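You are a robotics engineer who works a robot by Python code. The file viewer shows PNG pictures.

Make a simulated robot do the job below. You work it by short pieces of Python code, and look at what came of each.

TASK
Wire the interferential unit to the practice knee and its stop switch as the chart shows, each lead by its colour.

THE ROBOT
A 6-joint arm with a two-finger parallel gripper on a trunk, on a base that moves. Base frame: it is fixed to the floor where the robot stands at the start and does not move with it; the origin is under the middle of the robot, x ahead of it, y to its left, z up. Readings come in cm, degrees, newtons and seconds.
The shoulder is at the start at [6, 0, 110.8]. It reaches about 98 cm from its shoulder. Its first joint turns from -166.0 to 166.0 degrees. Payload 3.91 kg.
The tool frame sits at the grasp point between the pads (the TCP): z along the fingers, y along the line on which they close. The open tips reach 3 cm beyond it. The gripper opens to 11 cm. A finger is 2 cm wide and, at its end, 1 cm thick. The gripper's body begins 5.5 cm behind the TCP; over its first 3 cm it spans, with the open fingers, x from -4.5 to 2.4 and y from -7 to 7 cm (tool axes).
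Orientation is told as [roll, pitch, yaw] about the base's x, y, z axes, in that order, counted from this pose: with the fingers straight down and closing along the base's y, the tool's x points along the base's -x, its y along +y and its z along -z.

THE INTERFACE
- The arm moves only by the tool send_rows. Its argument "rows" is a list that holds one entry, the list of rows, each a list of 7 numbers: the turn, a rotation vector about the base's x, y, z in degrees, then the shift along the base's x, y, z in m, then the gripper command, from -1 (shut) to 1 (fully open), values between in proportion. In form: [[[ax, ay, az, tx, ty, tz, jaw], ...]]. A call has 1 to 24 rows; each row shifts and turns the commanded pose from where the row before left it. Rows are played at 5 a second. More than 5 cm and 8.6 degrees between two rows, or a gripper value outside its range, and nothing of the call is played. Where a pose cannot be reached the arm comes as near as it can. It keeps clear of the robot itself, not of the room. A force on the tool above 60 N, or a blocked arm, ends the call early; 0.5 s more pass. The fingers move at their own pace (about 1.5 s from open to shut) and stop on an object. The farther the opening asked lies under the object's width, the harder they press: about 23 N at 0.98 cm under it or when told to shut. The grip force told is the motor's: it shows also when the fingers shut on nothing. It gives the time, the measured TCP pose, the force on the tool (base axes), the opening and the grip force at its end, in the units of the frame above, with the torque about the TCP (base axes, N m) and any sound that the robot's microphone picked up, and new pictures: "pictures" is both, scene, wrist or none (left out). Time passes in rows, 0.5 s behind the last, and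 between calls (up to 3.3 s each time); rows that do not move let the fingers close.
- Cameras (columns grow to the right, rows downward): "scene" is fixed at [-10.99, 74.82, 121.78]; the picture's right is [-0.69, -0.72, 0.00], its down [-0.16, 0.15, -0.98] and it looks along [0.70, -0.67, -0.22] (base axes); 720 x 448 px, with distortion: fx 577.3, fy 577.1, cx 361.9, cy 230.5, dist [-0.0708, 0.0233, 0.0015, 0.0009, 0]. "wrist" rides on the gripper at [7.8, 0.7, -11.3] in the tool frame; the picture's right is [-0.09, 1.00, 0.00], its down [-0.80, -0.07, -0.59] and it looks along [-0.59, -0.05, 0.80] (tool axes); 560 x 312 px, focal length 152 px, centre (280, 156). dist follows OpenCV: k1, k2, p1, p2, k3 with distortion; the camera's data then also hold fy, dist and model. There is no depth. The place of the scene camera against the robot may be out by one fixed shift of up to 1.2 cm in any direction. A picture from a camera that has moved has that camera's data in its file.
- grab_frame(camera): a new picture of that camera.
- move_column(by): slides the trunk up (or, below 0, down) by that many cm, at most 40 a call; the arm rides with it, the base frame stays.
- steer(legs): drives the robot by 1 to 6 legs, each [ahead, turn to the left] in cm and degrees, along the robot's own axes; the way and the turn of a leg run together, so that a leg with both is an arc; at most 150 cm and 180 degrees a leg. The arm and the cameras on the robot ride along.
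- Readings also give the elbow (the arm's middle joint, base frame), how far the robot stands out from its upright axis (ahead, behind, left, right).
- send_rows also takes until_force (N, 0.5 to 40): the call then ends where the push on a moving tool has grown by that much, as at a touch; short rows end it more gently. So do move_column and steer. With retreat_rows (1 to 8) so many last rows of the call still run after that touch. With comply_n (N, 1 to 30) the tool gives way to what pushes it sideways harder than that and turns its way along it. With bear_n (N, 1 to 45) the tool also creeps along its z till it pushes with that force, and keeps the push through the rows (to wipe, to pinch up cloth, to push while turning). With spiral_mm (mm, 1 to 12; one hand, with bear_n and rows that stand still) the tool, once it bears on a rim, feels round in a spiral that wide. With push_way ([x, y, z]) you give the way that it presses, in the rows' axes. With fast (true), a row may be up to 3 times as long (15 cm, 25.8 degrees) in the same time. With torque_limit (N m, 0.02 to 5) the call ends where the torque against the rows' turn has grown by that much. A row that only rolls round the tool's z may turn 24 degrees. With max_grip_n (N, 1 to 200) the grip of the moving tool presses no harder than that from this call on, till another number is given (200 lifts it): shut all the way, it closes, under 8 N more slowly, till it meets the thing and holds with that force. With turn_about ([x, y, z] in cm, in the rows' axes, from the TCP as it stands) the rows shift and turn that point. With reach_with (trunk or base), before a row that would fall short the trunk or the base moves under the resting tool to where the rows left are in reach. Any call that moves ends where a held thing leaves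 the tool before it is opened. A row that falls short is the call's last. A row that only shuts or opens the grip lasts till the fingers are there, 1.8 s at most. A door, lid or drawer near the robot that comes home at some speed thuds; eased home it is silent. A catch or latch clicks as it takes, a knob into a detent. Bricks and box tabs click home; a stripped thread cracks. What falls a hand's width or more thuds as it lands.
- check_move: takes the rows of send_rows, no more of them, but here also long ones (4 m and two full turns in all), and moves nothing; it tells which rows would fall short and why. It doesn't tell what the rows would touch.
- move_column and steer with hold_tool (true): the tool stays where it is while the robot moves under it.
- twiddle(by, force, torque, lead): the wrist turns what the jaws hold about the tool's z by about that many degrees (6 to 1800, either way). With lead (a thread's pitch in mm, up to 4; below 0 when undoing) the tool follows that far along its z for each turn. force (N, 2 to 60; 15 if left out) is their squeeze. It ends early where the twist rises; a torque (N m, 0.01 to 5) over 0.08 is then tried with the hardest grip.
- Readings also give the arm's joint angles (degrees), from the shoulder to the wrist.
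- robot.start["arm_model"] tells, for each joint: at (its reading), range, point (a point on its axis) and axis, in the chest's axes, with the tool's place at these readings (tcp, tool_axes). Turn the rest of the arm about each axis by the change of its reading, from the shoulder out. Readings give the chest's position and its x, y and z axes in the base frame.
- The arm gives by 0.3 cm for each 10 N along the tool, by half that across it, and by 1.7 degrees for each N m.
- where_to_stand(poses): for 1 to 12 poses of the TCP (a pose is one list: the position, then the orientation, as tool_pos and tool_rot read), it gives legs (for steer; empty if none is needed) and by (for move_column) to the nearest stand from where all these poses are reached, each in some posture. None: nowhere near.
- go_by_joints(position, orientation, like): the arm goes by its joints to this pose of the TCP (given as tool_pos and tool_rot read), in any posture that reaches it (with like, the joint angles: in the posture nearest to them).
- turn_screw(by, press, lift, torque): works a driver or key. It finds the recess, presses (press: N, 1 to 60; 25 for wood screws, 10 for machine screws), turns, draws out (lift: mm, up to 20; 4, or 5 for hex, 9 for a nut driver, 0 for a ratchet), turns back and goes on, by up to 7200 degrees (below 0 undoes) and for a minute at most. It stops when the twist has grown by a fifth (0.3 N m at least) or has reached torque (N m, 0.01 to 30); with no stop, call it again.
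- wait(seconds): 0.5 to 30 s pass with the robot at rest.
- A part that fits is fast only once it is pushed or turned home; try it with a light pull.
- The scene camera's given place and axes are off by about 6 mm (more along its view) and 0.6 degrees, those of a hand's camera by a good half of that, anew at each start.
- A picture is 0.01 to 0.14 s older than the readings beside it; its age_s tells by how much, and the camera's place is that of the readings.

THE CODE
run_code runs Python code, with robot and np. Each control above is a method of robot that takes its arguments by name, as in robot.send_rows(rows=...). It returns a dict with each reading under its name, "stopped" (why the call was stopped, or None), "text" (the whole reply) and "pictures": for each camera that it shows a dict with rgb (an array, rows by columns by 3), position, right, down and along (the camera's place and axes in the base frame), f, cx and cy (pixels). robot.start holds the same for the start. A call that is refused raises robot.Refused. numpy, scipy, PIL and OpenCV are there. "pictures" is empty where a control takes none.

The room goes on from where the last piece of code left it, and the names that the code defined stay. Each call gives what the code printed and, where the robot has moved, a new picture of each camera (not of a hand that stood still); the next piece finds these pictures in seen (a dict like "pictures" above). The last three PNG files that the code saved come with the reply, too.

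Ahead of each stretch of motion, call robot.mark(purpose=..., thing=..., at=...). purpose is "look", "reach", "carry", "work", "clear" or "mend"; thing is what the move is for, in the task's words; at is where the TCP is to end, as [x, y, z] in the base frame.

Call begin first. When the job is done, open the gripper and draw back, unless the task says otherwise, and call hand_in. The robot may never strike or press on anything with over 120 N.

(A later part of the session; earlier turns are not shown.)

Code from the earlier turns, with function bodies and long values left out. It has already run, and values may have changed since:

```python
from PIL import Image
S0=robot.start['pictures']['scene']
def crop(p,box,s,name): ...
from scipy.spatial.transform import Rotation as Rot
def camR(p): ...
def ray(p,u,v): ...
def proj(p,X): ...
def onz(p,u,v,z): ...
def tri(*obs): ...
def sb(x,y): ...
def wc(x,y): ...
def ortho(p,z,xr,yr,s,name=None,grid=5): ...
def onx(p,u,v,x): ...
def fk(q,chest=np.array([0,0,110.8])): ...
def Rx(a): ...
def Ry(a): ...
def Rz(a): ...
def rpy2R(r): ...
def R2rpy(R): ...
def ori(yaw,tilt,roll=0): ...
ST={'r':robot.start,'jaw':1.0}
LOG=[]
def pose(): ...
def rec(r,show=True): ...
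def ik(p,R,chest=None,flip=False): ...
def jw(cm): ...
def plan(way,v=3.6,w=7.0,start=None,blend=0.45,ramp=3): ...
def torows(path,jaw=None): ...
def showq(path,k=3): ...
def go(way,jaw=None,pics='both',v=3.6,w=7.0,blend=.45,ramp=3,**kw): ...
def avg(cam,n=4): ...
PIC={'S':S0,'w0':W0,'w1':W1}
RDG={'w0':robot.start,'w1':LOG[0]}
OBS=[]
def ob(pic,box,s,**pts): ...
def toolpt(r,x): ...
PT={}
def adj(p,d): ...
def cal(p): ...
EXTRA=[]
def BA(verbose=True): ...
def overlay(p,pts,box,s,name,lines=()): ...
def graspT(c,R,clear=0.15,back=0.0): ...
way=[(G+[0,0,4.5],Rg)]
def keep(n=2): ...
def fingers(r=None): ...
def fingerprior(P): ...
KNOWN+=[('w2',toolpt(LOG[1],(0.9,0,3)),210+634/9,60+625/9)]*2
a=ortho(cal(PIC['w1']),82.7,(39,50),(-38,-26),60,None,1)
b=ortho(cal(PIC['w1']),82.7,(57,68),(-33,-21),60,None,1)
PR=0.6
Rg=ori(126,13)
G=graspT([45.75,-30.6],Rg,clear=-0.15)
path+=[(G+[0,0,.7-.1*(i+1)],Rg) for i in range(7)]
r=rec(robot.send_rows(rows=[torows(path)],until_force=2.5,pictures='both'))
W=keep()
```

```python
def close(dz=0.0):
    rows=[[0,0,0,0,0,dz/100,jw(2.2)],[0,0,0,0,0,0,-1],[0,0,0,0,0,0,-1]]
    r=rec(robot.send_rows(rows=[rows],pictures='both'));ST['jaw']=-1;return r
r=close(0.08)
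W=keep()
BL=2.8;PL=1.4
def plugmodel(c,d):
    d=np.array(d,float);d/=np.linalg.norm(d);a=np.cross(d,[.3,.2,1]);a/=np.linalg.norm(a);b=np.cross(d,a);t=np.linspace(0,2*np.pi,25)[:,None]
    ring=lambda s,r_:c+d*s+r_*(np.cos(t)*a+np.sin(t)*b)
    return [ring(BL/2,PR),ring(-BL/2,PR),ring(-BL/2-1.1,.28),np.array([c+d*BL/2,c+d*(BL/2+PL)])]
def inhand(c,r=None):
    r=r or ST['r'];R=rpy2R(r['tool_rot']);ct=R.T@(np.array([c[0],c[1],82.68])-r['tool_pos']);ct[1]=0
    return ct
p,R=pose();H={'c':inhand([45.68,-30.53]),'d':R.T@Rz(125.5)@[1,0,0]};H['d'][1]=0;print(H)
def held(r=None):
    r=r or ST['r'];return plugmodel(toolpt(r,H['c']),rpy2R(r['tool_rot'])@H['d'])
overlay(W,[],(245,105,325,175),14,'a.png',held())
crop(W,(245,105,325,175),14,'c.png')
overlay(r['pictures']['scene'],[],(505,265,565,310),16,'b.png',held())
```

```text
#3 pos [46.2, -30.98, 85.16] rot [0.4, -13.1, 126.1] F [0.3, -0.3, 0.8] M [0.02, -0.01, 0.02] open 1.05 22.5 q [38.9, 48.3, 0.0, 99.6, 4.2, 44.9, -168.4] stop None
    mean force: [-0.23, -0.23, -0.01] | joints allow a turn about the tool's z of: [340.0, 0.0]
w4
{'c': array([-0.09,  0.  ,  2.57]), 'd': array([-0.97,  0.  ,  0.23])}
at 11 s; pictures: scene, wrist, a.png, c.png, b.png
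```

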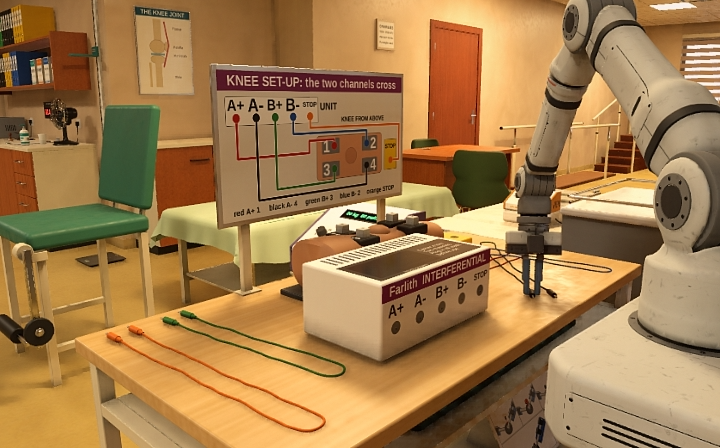

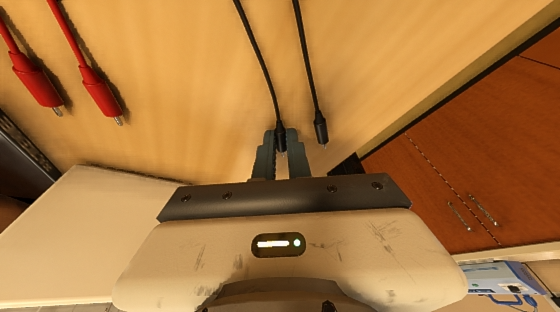

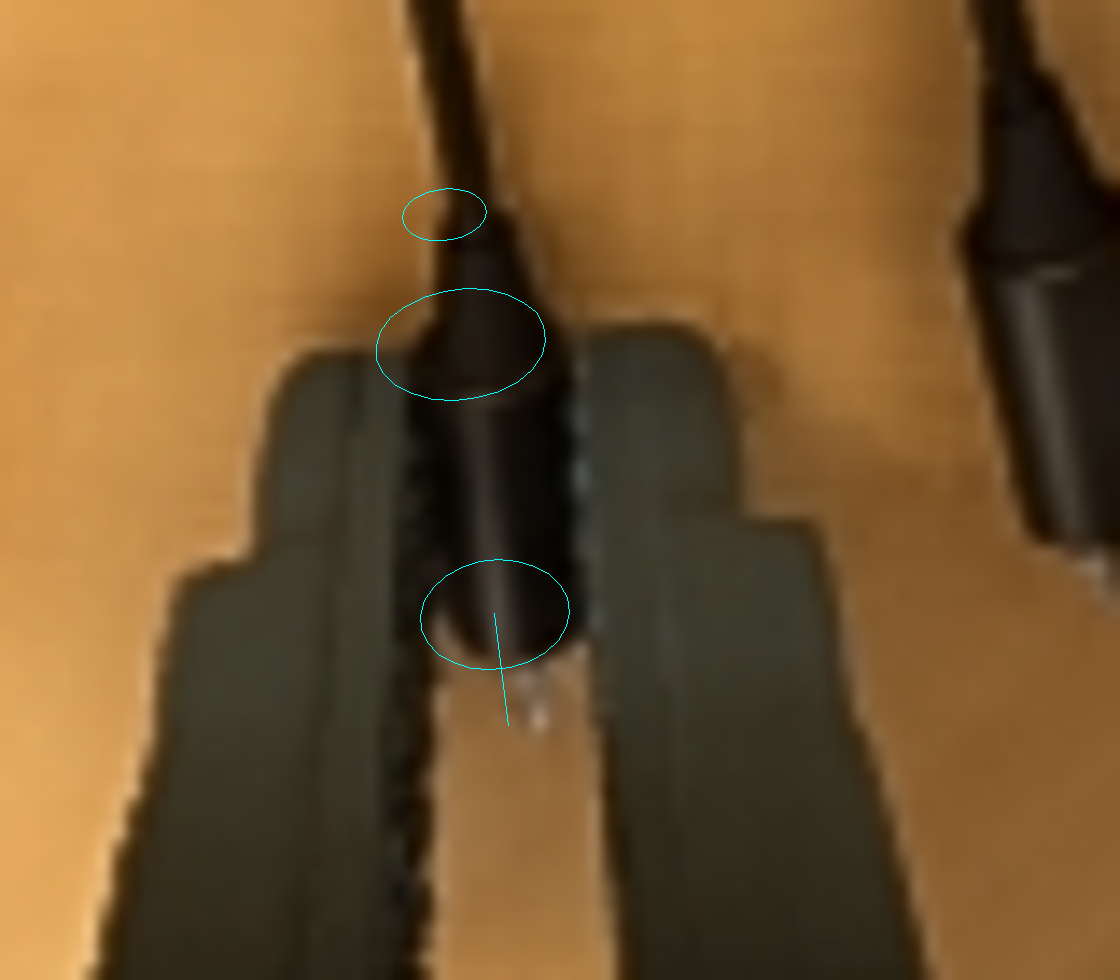

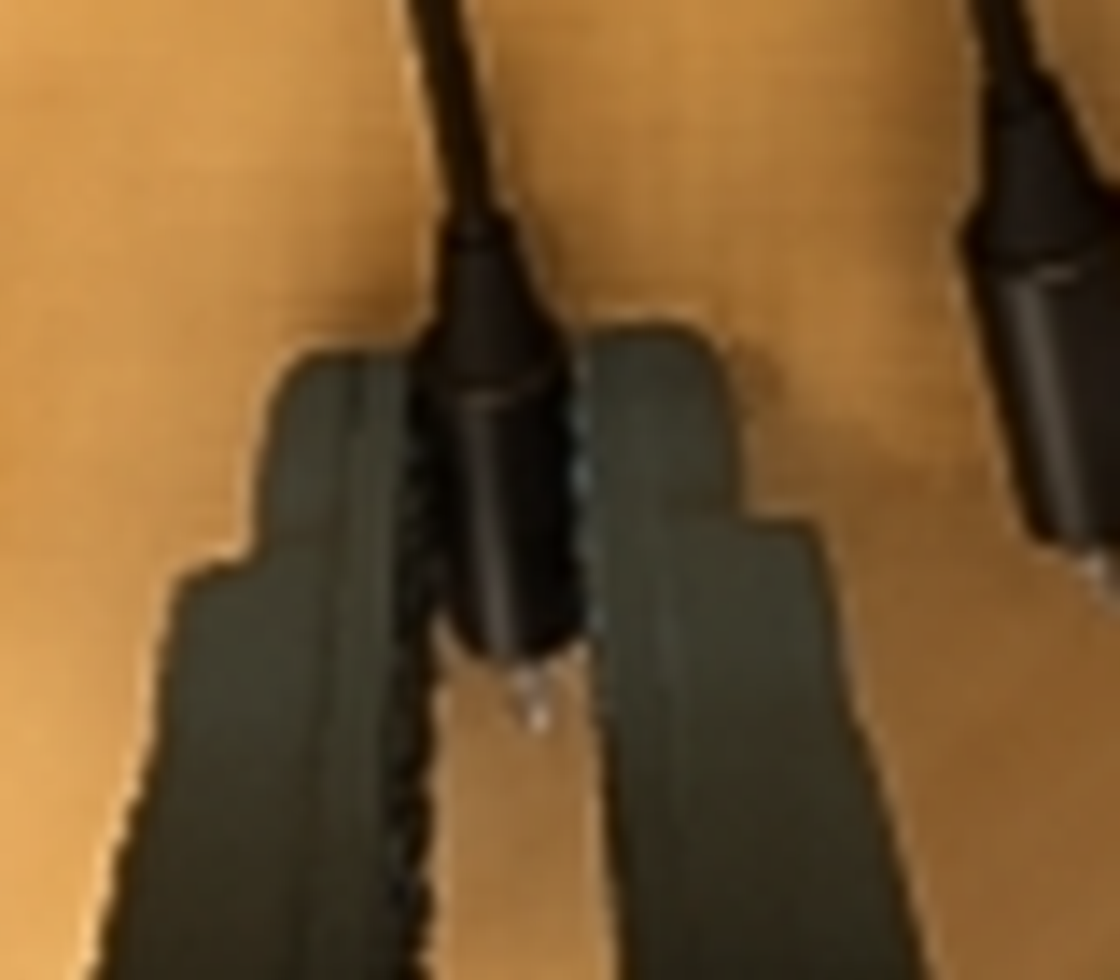

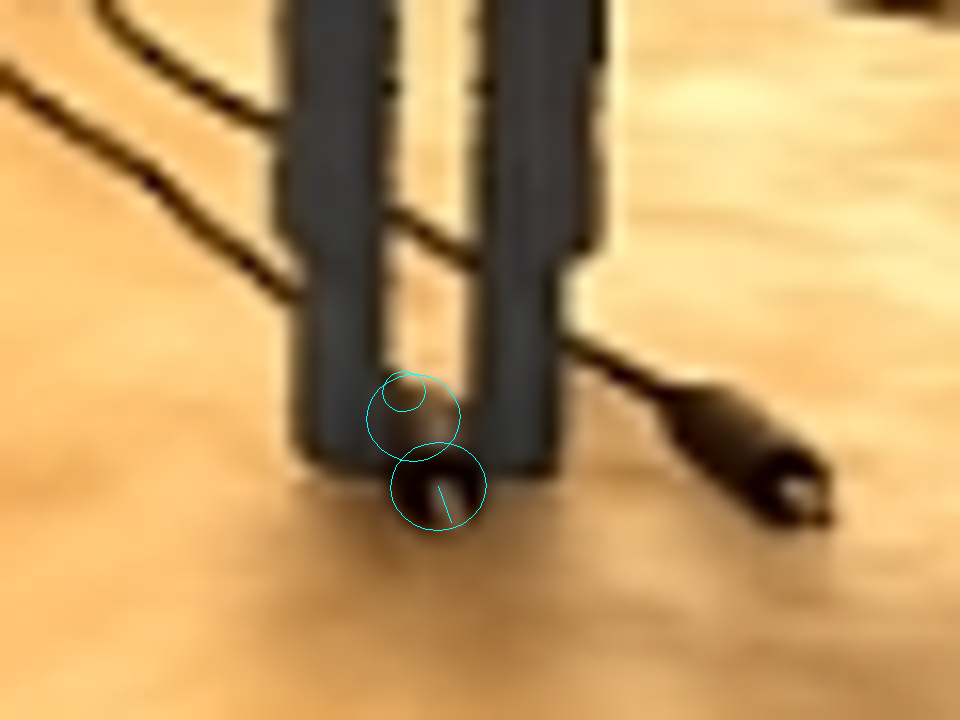

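```python
for k in RDG:
    r=RDG[k];R=rpy2R(r['tool_rot']);p,R2,_=fk(r['joint angles'],np.array(r['chest position']))
    print(k,R.T@(PIC[k]['position']-r['tool_pos']),Rot.from_matrix(R.T@camR(PIC[k])).as_rotvec(degrees=True),'|',R2.T@(PIC[k]['position']-p),Rot.from_matrix(R2.T@camR(PIC[k])).as_rotvec(degrees=True),'|',p-r['tool_pos'],r['chest position'], r['pictures']['wrist']['position']-PIC[k]['position'])
g=robot.grab_frame(camera='wrist');print(g['text'])
```

```text
w0 [  7.92   0.64 -11.23] [-27.58 -30.13  91.66] | [  8.07   0.47 -11.12] [-27.61 -30.26  91.51] | [0.13 0.18 0.1 ] [0.08, 0.12, 110.87] [0. 0. 0.]
w1 [  7.9    0.64 -11.2 ] [-27.63 -30.14  91.54] | [  8.12   0.61 -11.15] [-27.58 -30.1   91.47] | [0.11 0.16 0.12] [0.11, 0.1, 110.87] [0. 0. 0.]
w2 [  7.97   0.61 -11.37] [-27.62 -30.07  91.45] | [  8.06   0.75 -11.26] [-27.58 -30.22  91.5 ] | [0.05 0.11 0.11] [0.08, 0.13, 110.87] [0. 0. 0.]
w3 [  7.83   0.69 -11.35] [-27.55 -30.13  91.46] | [  7.97   0.82 -11.14] [-27.65 -30.21  91.54] | [0.06 0.13 0.21] [0.09, 0.11, 110.86] [0. 0. 0.]
w4 [  7.96   0.84 -11.36] [-27.54 -30.11  91.5 ] | [  8.05   0.92 -11.16] [-27.56 -30.16  91.54] | [0.04 0.08 0.21] [0.09, 0.12, 110.87] [0. 0. 0.]
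taken
at 11 s; pictures: none, as the robot has not moved
```

```python
CT=np.mean([rpy2R(RDG[k]['tool_rot']).T@(PIC[k]['position']-RDG[k]['tool_pos']) for k in RDG],0)
CR=Rot.from_matrix([rpy2R(RDG[k]['tool_rot']).T@camR(PIC[k]) for k in RDG]).mean().as_matrix()
CT=(CT+np.array([7.8,.7,-11.3]))/2
def fuse(r):
    if '_f' in r: return r['_f']
    Rs=[rpy2R(r['tool_rot'])];ps=[np.array(r['tool_pos'],float)]
    C=np.array(r['chest axes']).T
    p,R2,_=fk(r['joint angles'],np.zeros(3));Rs.append(C@R2);ps.append(C@p+r['chest position']-np.array([.08,.13,.15]))
    w=r['pictures'].get('wrist')
    if w is not None: Rs+=[camR(w)@CR.T]*2
    R=Rot.from_matrix(Rs).mean().as_matrix();wt=[1,.6]
    if w is not None: ps.append(w['position']-R@CT);wt.append(1)
    r['_f']=(np.average(ps,0,wt),R);return r['_f']
def pose(): return fuse(ST['r'])
def toolpt(r,x): p,R=fuse(r);return p+R@np.array(x,float)
def fix(pic,r):
    q=dict(pic);p,R=fuse(r);q['position']=p+R@CT;q['right'],q['down'],q['along']=(R@CR).T;return q
for k in RDG: PIC[k]=fix(PIC[k],RDG[k])
def keep(n=2):
    k='w%d'%(len(PIC)-1);PIC[k]=fix(avg('wrist',n),ST['r']);RDG[k]=ST['r'];print(k);return PIC[k]
OBS[:]=[o for o in OBS if o[1] not in('bt1','bt2')]
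ob('w3',(210,80),9,bk1=(649,540),bk2=(1008,462))
KNOWN[:]=[('S',toolpt(LOG[0],(0,-5.7,3)),490+245/7,50+835/7),('S',toolpt(LOG[0],(0,6.3,3)),490+381/7,50+880/7),('S',toolpt(LOG[1],(0,0,3)),470+444/7,190+586/7),('S',toolpt(LOG[3],(0,0,3)),505+428/16,265+476/16)]
KNOWN+=[('w4',toolpt(LOG[3],(0.9,0,3)),245+492/14,105+338/14)]*6
EXTRA[:]=[lambda P:[(P[n][2]-82.65)/.08 for n in('bk1','bk2','gr1','gr2','or1','or2')]]
BA()
UY=3.2
def target(sock,axis,R,gap):
    tip=H['c']+H['d']/np.linalg.norm(H['d'])*(BL/2+PL)
    return np.array(sock)-np.array(axis)*gap-R@tip
UA=Rz(UY)@[1.,0,0]
Ri=ori(UY,13.1);T=target(PT['Am'],UA,Ri,1.5);p,R=pose()
way=[(p+[-1.5,2,5],ori(118,13)),((40.8,-17,91),ori(62,13)),((40.6,-2,90.2),ori(15,13)),(T,Ri)]
path=plan(way,v=2.6);showq(path);print(robot.check_move(rows=[torows(path)[:24]])['text'])
overlay(PIC['w4'],[],(245,105,325,175),10,'a.png',held())
```

```text
cost 5.404472656246824 w [-0.11 -0.16 -0.07 -0.29  0.04  0.16] [0.05 0.06 0.13 0.15 0.15 0.17] S [0.39 0.18 0.15 0.07 0.49 0.07]
Am [45.95  5.61 87.19] [0.17 0.17 0.11]
Ap [45.63 11.76 87.2 ] [0.18 0.19 0.11]
Bm [46.66 -6.77 87.23] [0.14 0.14 0.1 ]
Bp [46.25 -0.55 87.22] [0.15 0.16 0.1 ]
bk1 [ 45.65 -30.53  82.64] [0.05 0.07 0.06]
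bk2 [ 42.75 -33.48  82.64] [0.06 0.06 0.05]
gr1 [84.1  31.19 82.66] [0.34 0.26 0.06]
gr2 [85.04 27.17 82.64] [0.33 0.25 0.06]
k2 [ 80.15 -24.4   95.73] [0.16 0.17 0.12]
k4 [ 74.04 -24.73  95.78] [0.14 0.15 0.1 ]
or1 [83.73 41.6  82.65] [0.38 0.28 0.06]
or2 [84.28 37.54 82.63] [0.36 0.27 0.06]
sw [ 74.73 -41.94  88.01] [0.16 0.14 0.14]
big [] known [ 0.25  0.08 -0.04 -0.15  0.24 -0.29  0.1   0.25  0.03 -0.13  0.03 -0.13  0.03 -0.13  0.03 -0.13  0.03 -0.13  0.03 -0.13]
0 [ 46.17 -31.06  85.19] [  39.   49.    0.   99.    4.   45. -169.]
3 [ 45.04 -29.5   88.88] [  39.   43.    0.  104.    6.   46. -164.]
6 [ 43.51 -25.46  90.43] [  38.   37.    0.  113.   13.   41. -150.]
9 [ 42.12 -21.09  90.72] [  36.   32.    0.  123.   22.   33. -136.]
12 [ 41.1  -16.11  90.83] [  32.   28.    0.  132.   33.   24. -123.]
15 [ 40.71 -10.13  90.63] [  23.   25.    0.  140.   52.   15. -114.]
18 [40.63 -3.64 90.28] [  10.   24.    0.  145.   91.    7. -120.]
21 [40.88  3.33 89.81] [  -5.   25.    0.  145.  175.    3. -176.]
23 [40.99  5.33 89.67] [  -9.   25.    0.  145. -155.    3.  161.]
would fall short: row 21, 22 (row 21: joint 3, 4 at its end (1 is at the shoulder); short by 0.3 cm and 1.0 degrees; another posture of the arm reaches the last pose; with reach_with the robot looks for a place from which the rows are in reach)
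at 11 s; pictures: scene, wrist, a.png
```

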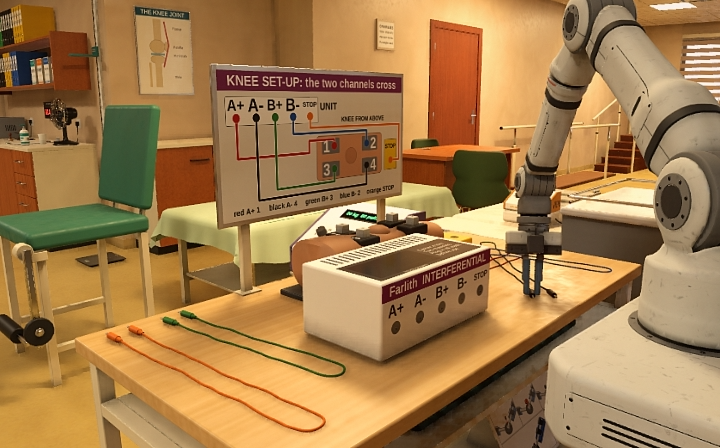

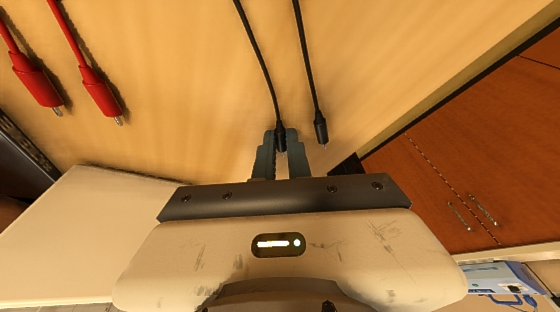

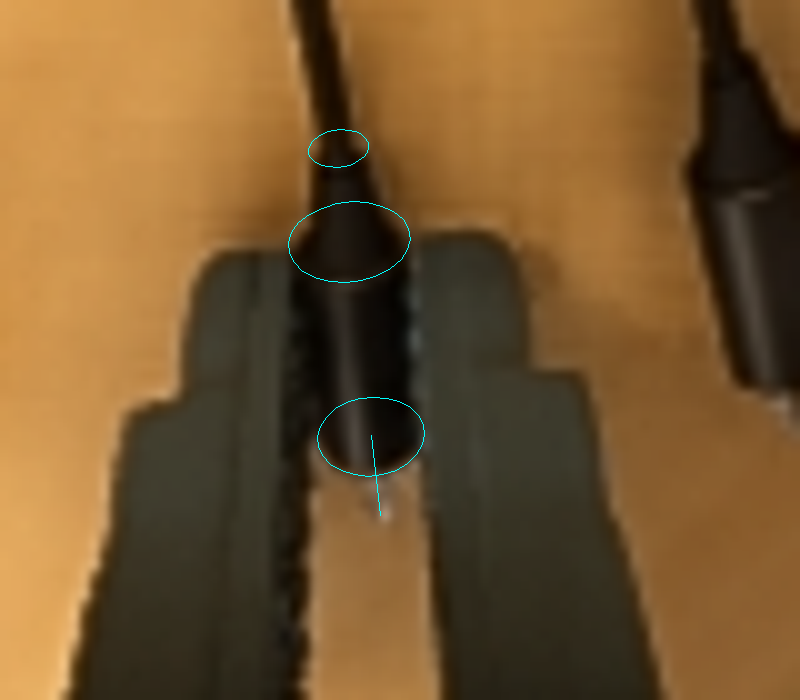

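```python
for dz in (12,17,22):
    print(dz,[ik(*path[i],chest=[.1,.1,110.87-dz]).round(0) for i in (0,12,18,23)])
robot.mark(purpose='carry',thing='black lead',at=list(map(float,T+UA*2.9)))
r=go([(p+[-1.5,2,5],ori(118,13))],pics='none',v=2.6,ramp=2)
r=rec(robot.move_column(by=-17,hold_tool=True))
way=[((40.3,-17,91),ori(62,13)),((39.8,-1,90.2),ori(12,13)),(T,Ri)]
path=plan(way,v=2.6);showq(path);ck=robot.check_move(rows=[torows(path)[:24]])['text'];print(ck)
if ck.startswith('every'):
    r=go(way,v=2.6)
    W=keep()
    overlay(W,[PT['Am'],PT['Ap'],PT['Bp'],PT['Bm']],(120,100,380,200),6,'a.png',held())
    crop(W,(245,115,325,185),14,'c.png')
    overlay(r['pictures']['scene'],[PT['Am']],(385,280,475,345),13,'b.png',held())
```

```text
12 [array([  39.,   36.,    0.,   99.,    4.,   57., -167.]), array([  32.,   12.,    0.,  129.,   20.,   41., -108.]), array([ 10.,   4.,   0., 141.,  16.,  24., -44.]), array([ -9.,   5.,   0., 142.,  -4.,  20.,  10.])]
17 [array([  39.,   32.,    0.,   98.,    3.,   63., -167.]), array([  32.,    7.,    0.,  126.,   17.,   49., -104.]), array([ 10.,  -2.,   0., 138.,  12.,  34., -40.]), array([ -9.,  -2.,   0., 138.,  -3.,  30.,   8.])]
22 [array([  39.,   28.,    0.,   95.,    3.,   69., -167.]), array([  32.,    3.,    0.,  121.,   16.,   57., -101.]), array([ 10.,  -7.,   0., 134.,  10.,  43., -37.]), array([ -9.,  -7.,   0., 134.,  -2.,  40.,   8.])]
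#4 pos [44.59, -29.06, 90.17] rot [0.0, -12.8, 118.1] F [0.2, 0.3, -0.8] M [-0.01, 0.0, -0.01] open 1.05 23.1 q [39.1, 40.2, 0.0, 105.9, 6.9, 45.9, -162.5] stop None
    joints allow a turn about the tool's z of: [330.0, -10.0]
#5 pos [44.62, -29.09, 90.18] rot [0.0, -12.8, 117.6] F [-0.2, 0.7, -0.6] M [0.0, -0.02, 0.01] open 1.05 23.0 q [39.1, 24.6, 0.0, 100.7, 5.5, 66.6, -159.5] stop None
0 [ 44.56 -29.16  90.21] [  39.   25.    0.  101.    6.   66. -159.]
3 [ 43.69 -26.68  90.38] [  38.   21.    0.  106.    8.   63. -149.]
6 [ 42.15 -22.29  90.66] [  37.   15.    0.  115.   13.   58. -131.]
9 [ 40.87 -17.53  90.83] [  33.    8.    0.  124.   17.   51. -110.]
12 [ 40.17 -11.86  90.73] [ 26.   2.   0. 132.  18.  43. -85.]
15 [39.94 -5.49 90.42] [ 14.  -2.   0. 138.  14.  36. -51.]
18 [40.22  1.2  90.01] [ -1.  -3.   0. 140.   3.  31. -11.]
21 [40.99  5.33 89.67] [-10.  -1.   0. 138.  -3.  30.   9.]
every row is in reach
#6 pos [40.85, 5.45, 89.53] rot [0.1, -12.9, 3.4] F [0.4, -0.7, -0.4] M [-0.01, -0.01, 0.02] open 1.05 23.3 q [-9.8, -1.6, 0.0, 138.3, -2.8, 30.5, 8.6] stop None
    joints allow a turn about the tool's z of: [160.0, -180.0]
w5
at 20 s; pictures: scene, wrist, a.png, c.png, b.png
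```

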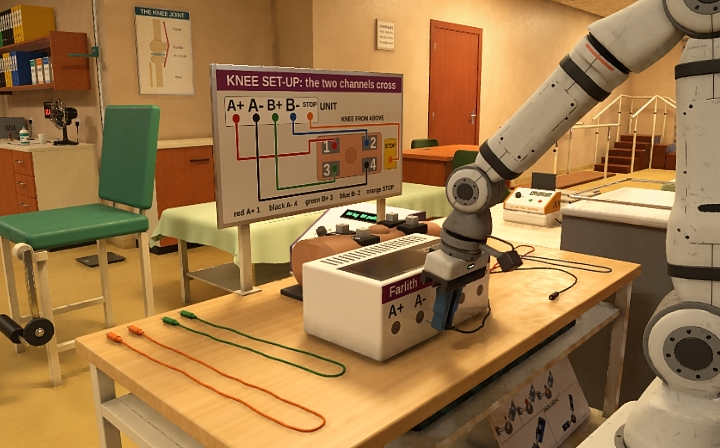

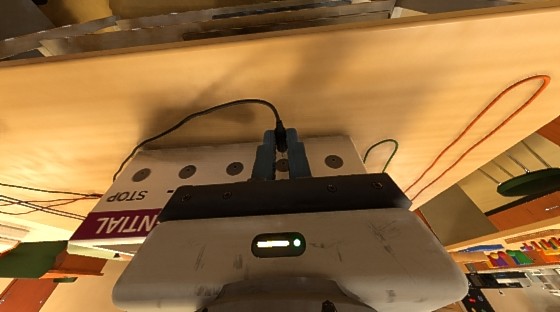

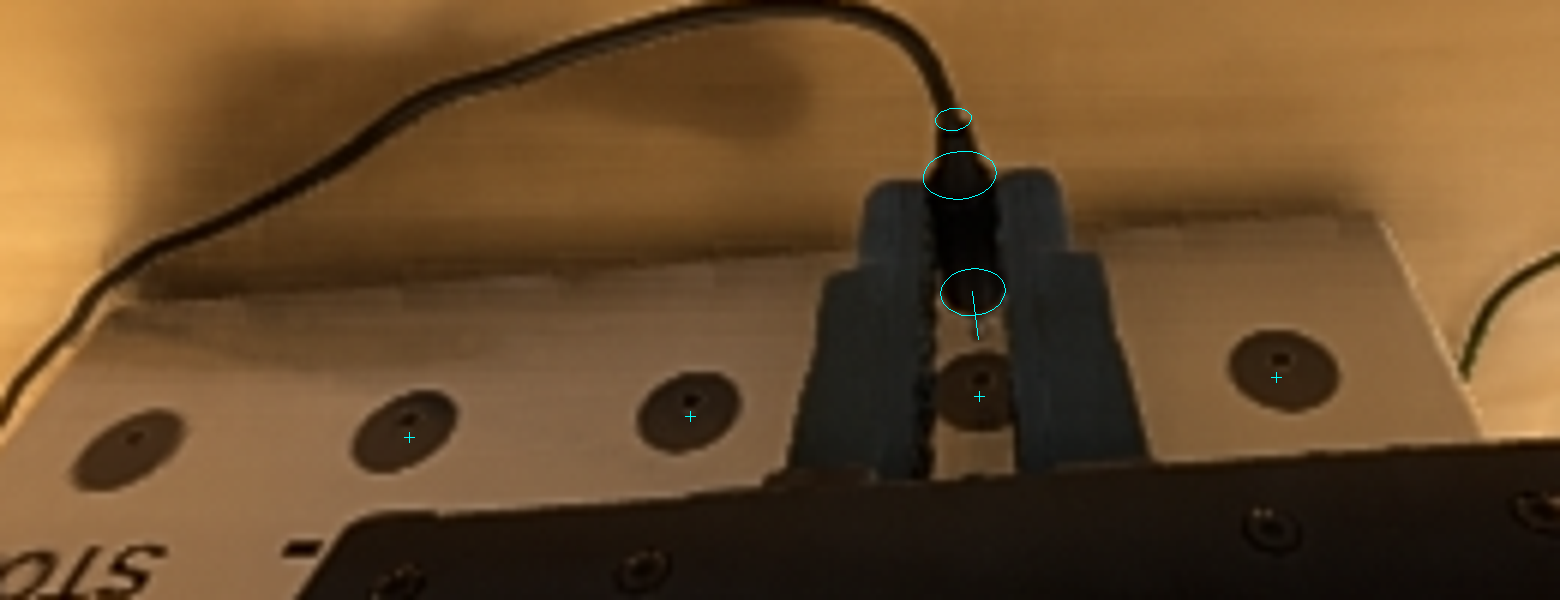

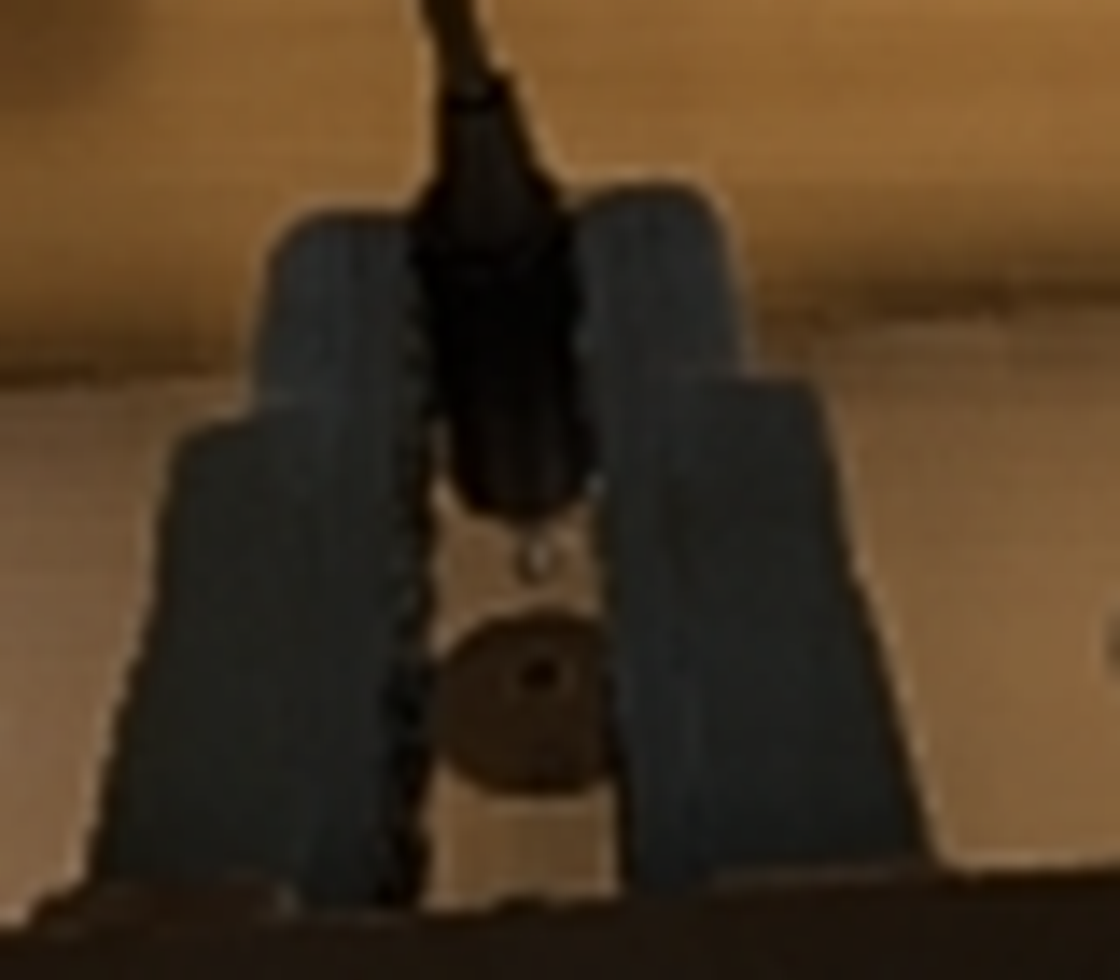

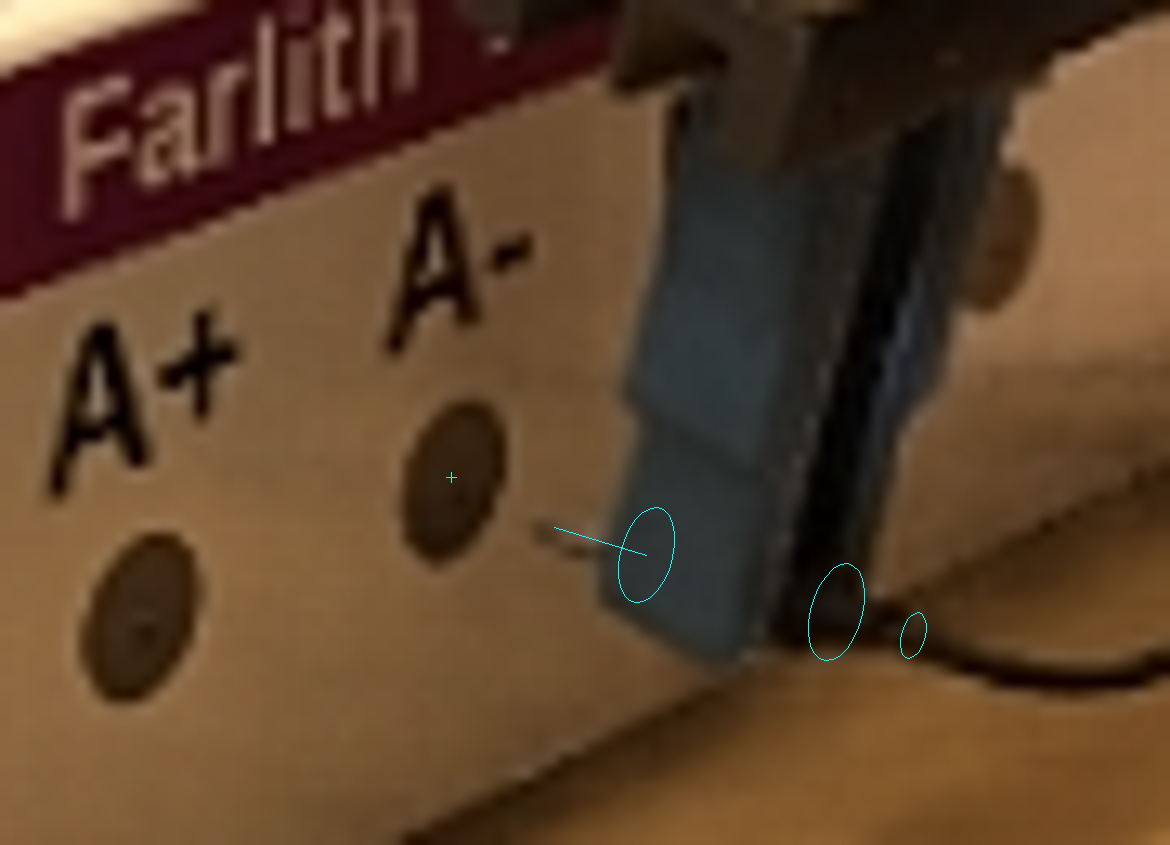

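```python
def enh(p,g=2.2,lo=0):
    q=dict(p);q['rgb']=np.clip((p['rgb'].astype(float)-lo)*g,0,255).astype('u1');return q
PIC['w5']['rgb']=avg('wrist',8)['rgb'];S5=avg('scene',8)
a=enh(PIC['w5'],2.4)['rgb']
tiles=[np.array(Image.fromarray(a).crop((u-13,v-13,u+13,v+13)).resize((312,312),Image.BICUBIC)) for u,v in((141,175),(187,172),(235,169),(283,165),(334,162))]
Image.fromarray(np.hstack(tiles)).save('a.png')
crop(enh(S5,2.2),(385,305,465,345),18,'b.png')
crop(enh(S0,1.5),(385,280,490,340),14,'c.png')
```

```text
at 20 s; pictures: a.png, b.png, c.png
```

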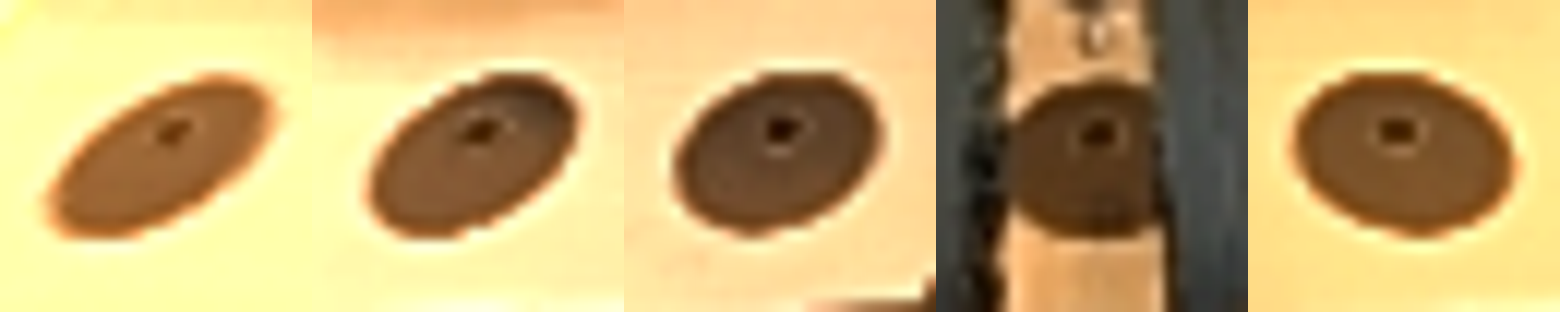

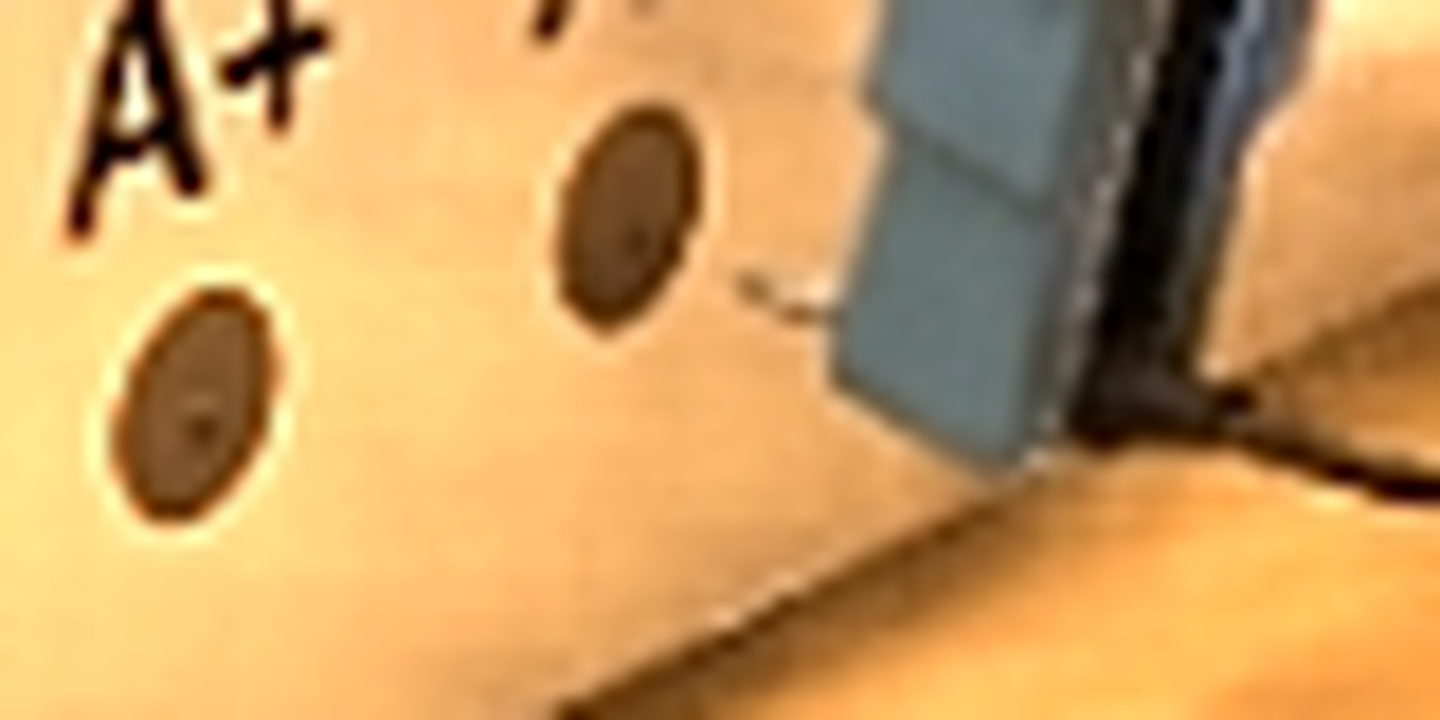

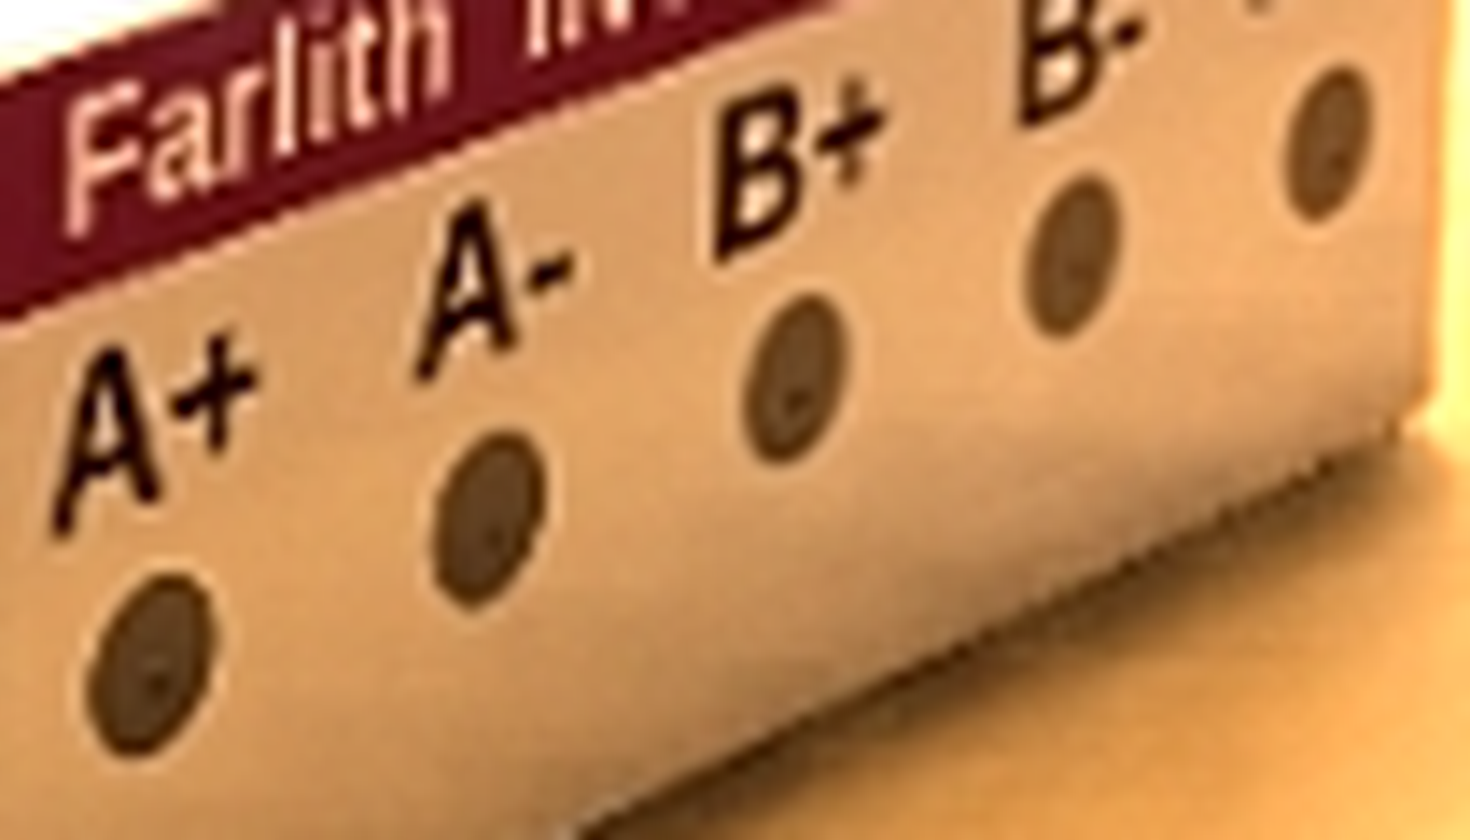

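```python
for i,(n,(u,v),dc,dot) in enumerate(zip(['St','Bm','Bp','Am','Ap'],((141,175),(187,172),(235,169),(283,165),(334,162)),[(161,156),(473,156),(779,153),None,(1403,155)],[(171,131),(482,131),(781,130),(1099,133),(1397,129)])):
    ob('w5',(u-13-26*i,v-13),12,**{'h'+n:dot})
    if dc: ob('w5',(u-13-26*i,v-13),12,**{n:dc})
ob('S',(385,280),14,Ap=(150,665),Am=(488,518),Bp=(795,379),Bm=(1073,256),St=(1329,141),hBp=(797,399),hSt=(1337,160))
ob('S',(385,305),18,hAp=(203,428),hAm=(637,240))
def rowprior(P):
    out=[]
    for pre in('','h'):
        X=np.array([P[pre+n] for n in['St','Bm','Bp','Am','Ap']]);out+=list((np.diff(X,2,axis=0)/.02).ravel())+list(np.diff(X[:,2])/.01)
    return out
EXTRA.append(rowprior)
# finger end corners of the near (left) finger in the scene picture
KNOWN.append(('S',toolpt(LOG[6],(0,1.3,2.95)),385+918/18,305+425/18))
BA()
Wc=cal(PIC['w5']);Sc=cal(S0)
tip,e=tri((Wc,245+536/14,115+578/14),(Sc,385+738/18,305+282/18));p,R=pose()
print('tip',tip,e,'tool',R.T@(tip-p),'model',H['c']+H['d']*2.8)
end,e=tri((Wc,245+476/14,115+88/14),(Sc,385+1243/18,305+415/18));print('rear',end,e,np.linalg.norm(tip-end))
print('hole-tip',Rz(-UY)@(PT['hAm']-tip));d=PT['hSt']-PT['hAp'];print(np.degrees(np.arctan2(d[0],-d[1])))
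```

```text
Traceback (most recent call last):
  File "code16", line 15, in <module>
    BA()
    ~~^^
  File "code6", line 42, in BA
    s=least_squares(f,x0);x=s.x;CAL['w']=x[:6];CAL['S']=x[6:12];PT.update(zip(names,x[k:].reshape(-1,3)))
  File "code6", line 40, in f
    ex=[np.ravel(g(P)) for g in EXTRA]
                 ~^^^
  File "code16", line 10, in rowprior
    X=np.array([P[pre+n] for n in['St','Bm','Bp','Am','Ap']]);out+=list((np.diff(X,2,axis=0)/.02).ravel())+list(np.diff(X[:,2])/.01)
                ~^^^^^^^
KeyError: 'hBm'
at 20 s; pictures: none, as the robot has not moved
```

```python
ob('S',(385,280),14,hBm=(1079,273))
BA()
Wc=cal(PIC['w5']);Sc=cal(S0)
tip,e=tri((Wc,245+536/14,115+578/14),(Sc,385+738/18,305+282/18));p,R=pose()
print('tip',tip,e,'tool',R.T@(tip-p),'model',H['c']+H['d']*2.8)
end,e=tri((Wc,245+476/14,115+88/14),(Sc,385+1243/18,305+415/18));print('rear',end,e,np.linalg.norm(tip-end))
print('hole-tip',Rz(-UY)@(PT['hAm']-tip));d=PT['hSt']-PT['hAp'];print(np.degrees(np.arctan2(d[0],-d[1])))
```

```text
cost 8.888854253555468 w [-0.15 -0.16  0.   -0.25  0.17  0.09] [0.04 0.06 0.08 0.14 0.11 0.11] S [0.68 0.33 0.15 0.11 0.37 0.04]
Am [45.79  5.66 87.17] [0.08 0.06 0.06]
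Ap [45.43 11.85 87.17] [0.09 0.07 0.06]
Bm [46.5  -6.73 87.17] [0.08 0.07 0.06]
Bp [46.14 -0.54 87.17] [0.08 0.06 0.06]
St [ 46.85 -12.93  87.17] [0.09 0.1  0.06]
bk1 [ 45.63 -30.5   82.63] [0.05 0.06 0.05]
bk2 [ 42.74 -33.46  82.63] [0.06 0.05 0.05]
gr1 [83.82 31.27 82.66] [0.24 0.19 0.06]
gr2 [84.76 27.26 82.65] [0.23 0.19 0.06]
hAm [45.66  5.66 86.96] [0.09 0.06 0.07]
hAp [45.31 11.82 86.96] [0.09 0.07 0.07]
hBm [46.35 -6.67 86.96] [0.1  0.09 0.07]
hBp [46.01 -0.5  86.96] [0.09 0.06 0.07]
hSt [ 46.69 -12.84  86.96] [0.11 0.12 0.07]
k2 [ 80.08 -24.32  95.71] [0.14 0.15 0.1 ]
k4 [ 73.98 -24.66  95.76] [0.12 0.14 0.1 ]
or1 [83.41 41.67 82.65] [0.25 0.21 0.06]
or2 [83.97 37.62 82.63] [0.25 0.2  0.06]
sw [ 74.7  -41.86  88.  ] [0.14 0.12 0.12]
big [] known [ 0.38 -0.02 -0.01 -0.3   0.16 -0.42  0.03  0.14  0.02 -0.2   0.02 -0.2   0.02 -0.2   0.02 -0.2   0.02 -0.2   0.02 -0.2   0.51  0.48]
tip [44.45  5.64 86.85] [0.02 0.02] tool [-2.93  0.05  3.37] model [-2.82  0.    3.2 ]
rear [39.13  5.28 87.05] [0.02 0.02] 5.333085357111968
hole-tip [ 1.21 -0.05  0.11]
3.2216878665003046
at 20 s; pictures: none, as the robot has not moved
```

```python
def still(n): return [[0,0,0,0,0,0,ST['jaw']]]*n
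def shift(d,n=3,rv=(0,0,0),**kw):
    w=np.array([min(i+1,n-i) for i in range(n)],float);w/=w.sum()
    rows=[[*map(float,np.array(rv)*a),*map(float,np.array(d)*a/100),ST['jaw']] for a in w]
    return rec(robot.send_rows(rows=[rows+still(kw.pop('hold',0))],**kw))
robot.mark(purpose='work',thing='black lead into A-',at=list(map(float,p+PT['hAm']-tip+UA*1.4)))
H['tip']=R.T@(tip-p)
r=shift(PT['hAm']-tip-UA*.25,3,pictures='both')
print('hole-tip',Rz(-UY)@(PT['hAm']-toolpt(r,H['tip'])))
crop(enh(r['pictures']['wrist']),(260,130,310,185),12,'a.png')
r=rec(robot.send_rows(rows=[still(10)],bear_n=14,spiral_mm=3,push_way=list(map(float,UA)),pictures='both'))
print('hole-tip',Rz(-UY)@(PT['hAm']-toolpt(r,H['tip'])))
crop(enh(r['pictures']['wrist']),(220,115,350,185),10,'b.png')
crop(enh(r['pictures']['scene']),(385,295,465,345),14,'c.png')
```

```text
#7 pos [41.95, 5.44, 89.72] rot [0.0, -12.8, 3.4] F [0.9, -0.1, -0.5] M [0.03, 0.01, 0.02] open 1.05 22.7 q [-9.3, -0.5, 0.0, 136.7, -2.5, 30.9, 7.9] stop None
    joints allow a turn about the tool's z of: [160.0, -180.0]
hole-tip [ 0.2   0.05 -0.17]
#8 pos [43.77, 5.6, 89.71] rot [1.1, -10.7, 2.8] F [-4.8, 0.3, 1.0] M [0.06, -0.01, 0.0] open 1.05 22.8 q [-8.4, 2.7, 0.0, 132.7, 0.3, 33.8, 5.3] stop stopped in row 10: it sank and bears again, or is held from two sides; the commanded pose is now the measured one
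    mean force: [-5.61, 0.91, -0.45] | joints allow a turn about the tool's z of: [160.0, -170.0] | the tool went since the first touch: [0.67, 0.03, 0.08] | heard: snap | stopped in row 10: it sank and bears again, or is held from two sides; the commanded pose is now the measured one
hole-tip [-1.53 -0.08  0.01]
at 27 s; pictures: scene, wrist, a.png, b.png, c.png
```

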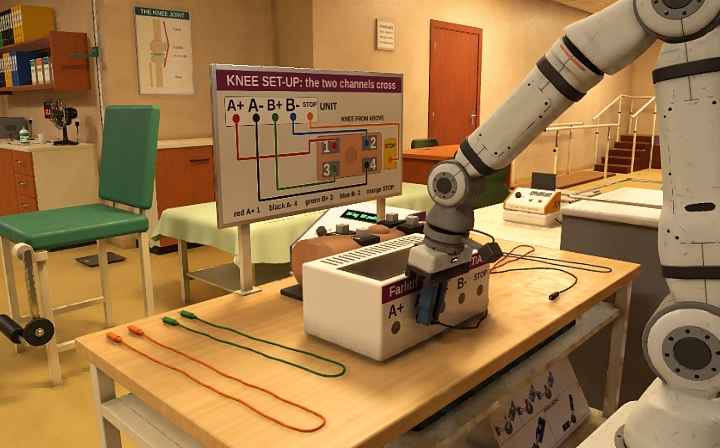

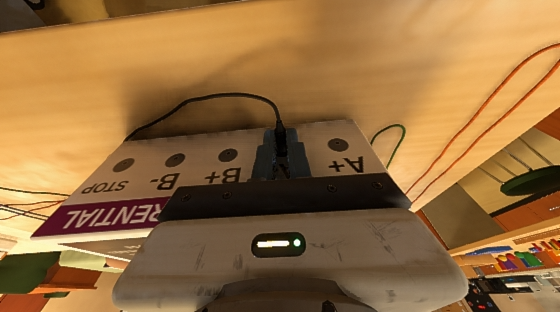

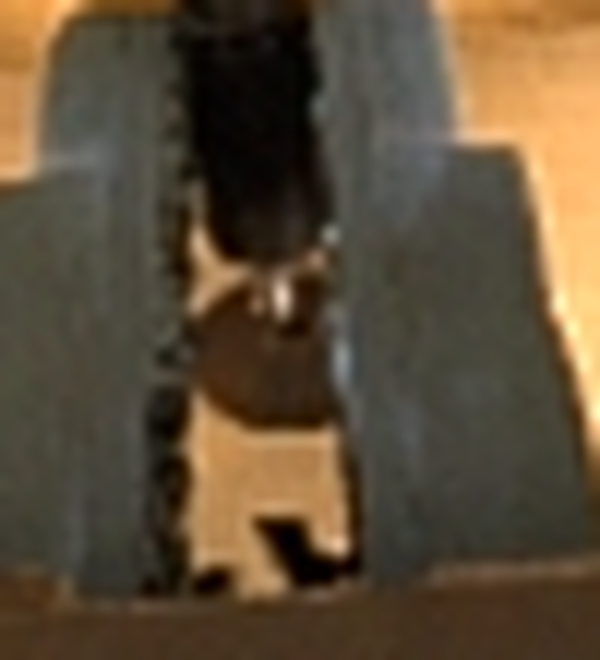

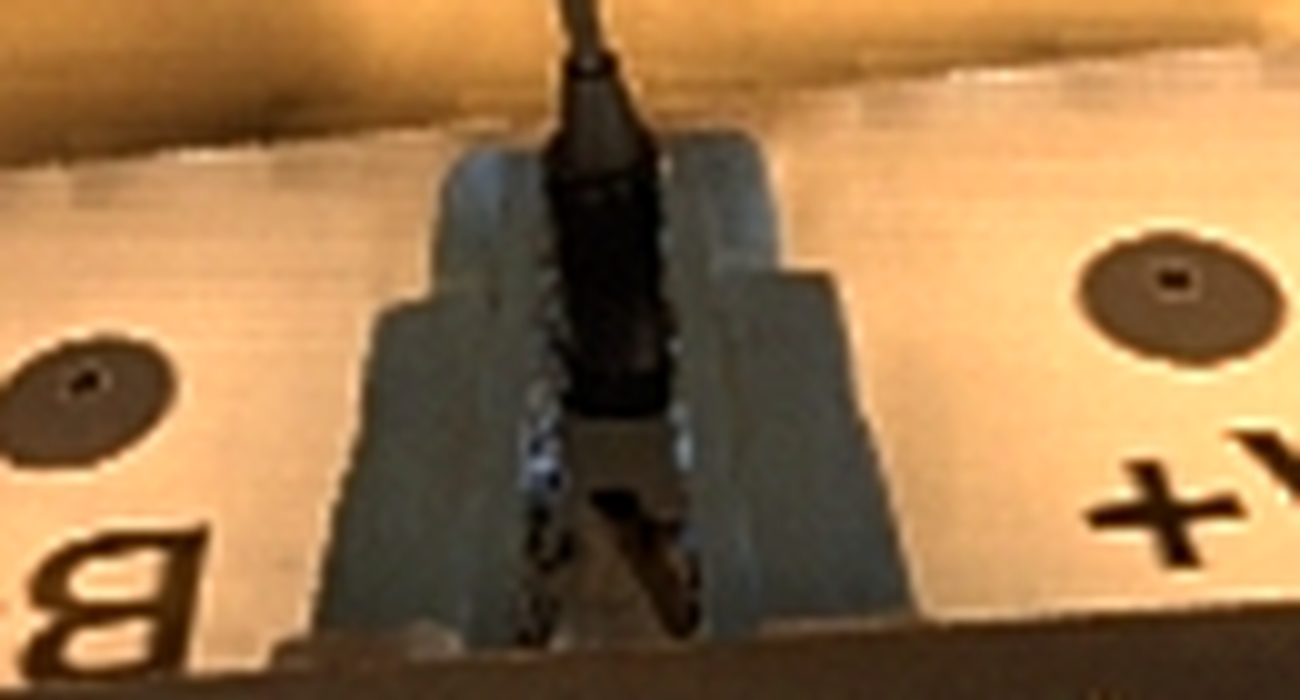

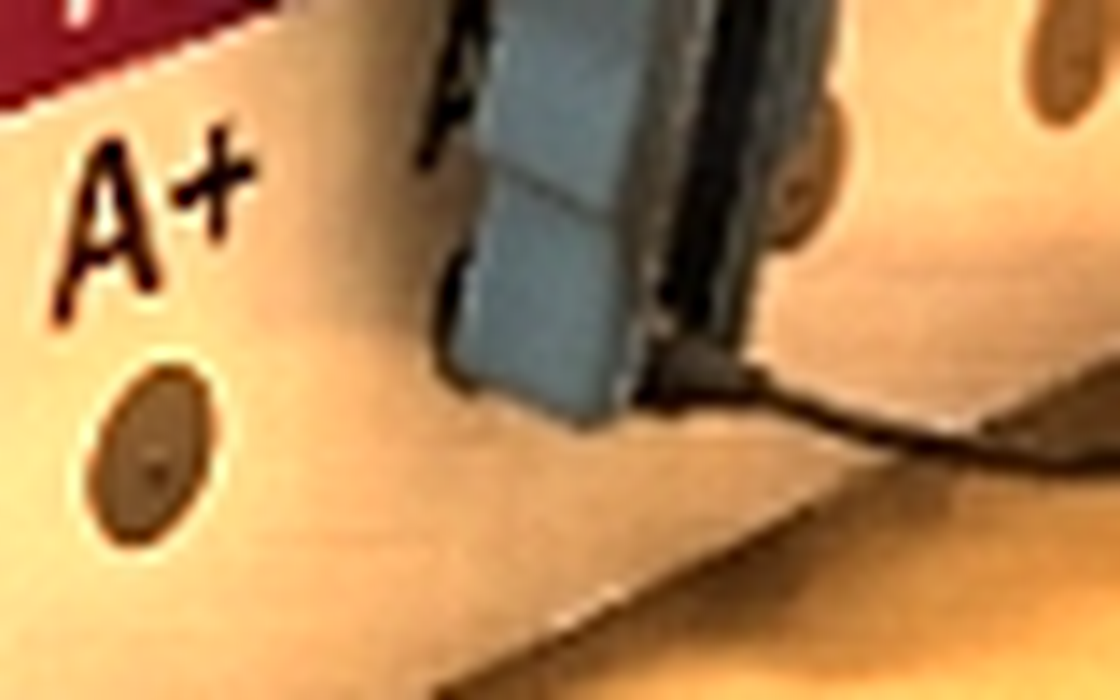

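```python
r=shift(-UA*.13,2,hold=3,pictures='wrist')
print('hole-tip',Rz(-UY)@(PT['hAm']-toolpt(r,H['tip'])))
crop(enh(r['pictures']['wrist']),(220,115,350,185),10,'b.png')
```

```text
#9 pos [43.76, 5.6, 89.69] rot [1.2, -11.1, 2.7] F [-0.9, 0.1, 1.9] M [0.0, -0.14, 0.02] open 1.05 22.7 q [-8.4, 2.5, 0.0, 133.0, 0.2, 33.4, 5.5] stop None
    mean force: [-1.0, 0.01, 2.56] | joints allow a turn about the tool's z of: [160.0, -170.0]
hole-tip [-1.54 -0.06 -0.01]
at 29 s; pictures: scene, wrist, b.png
```

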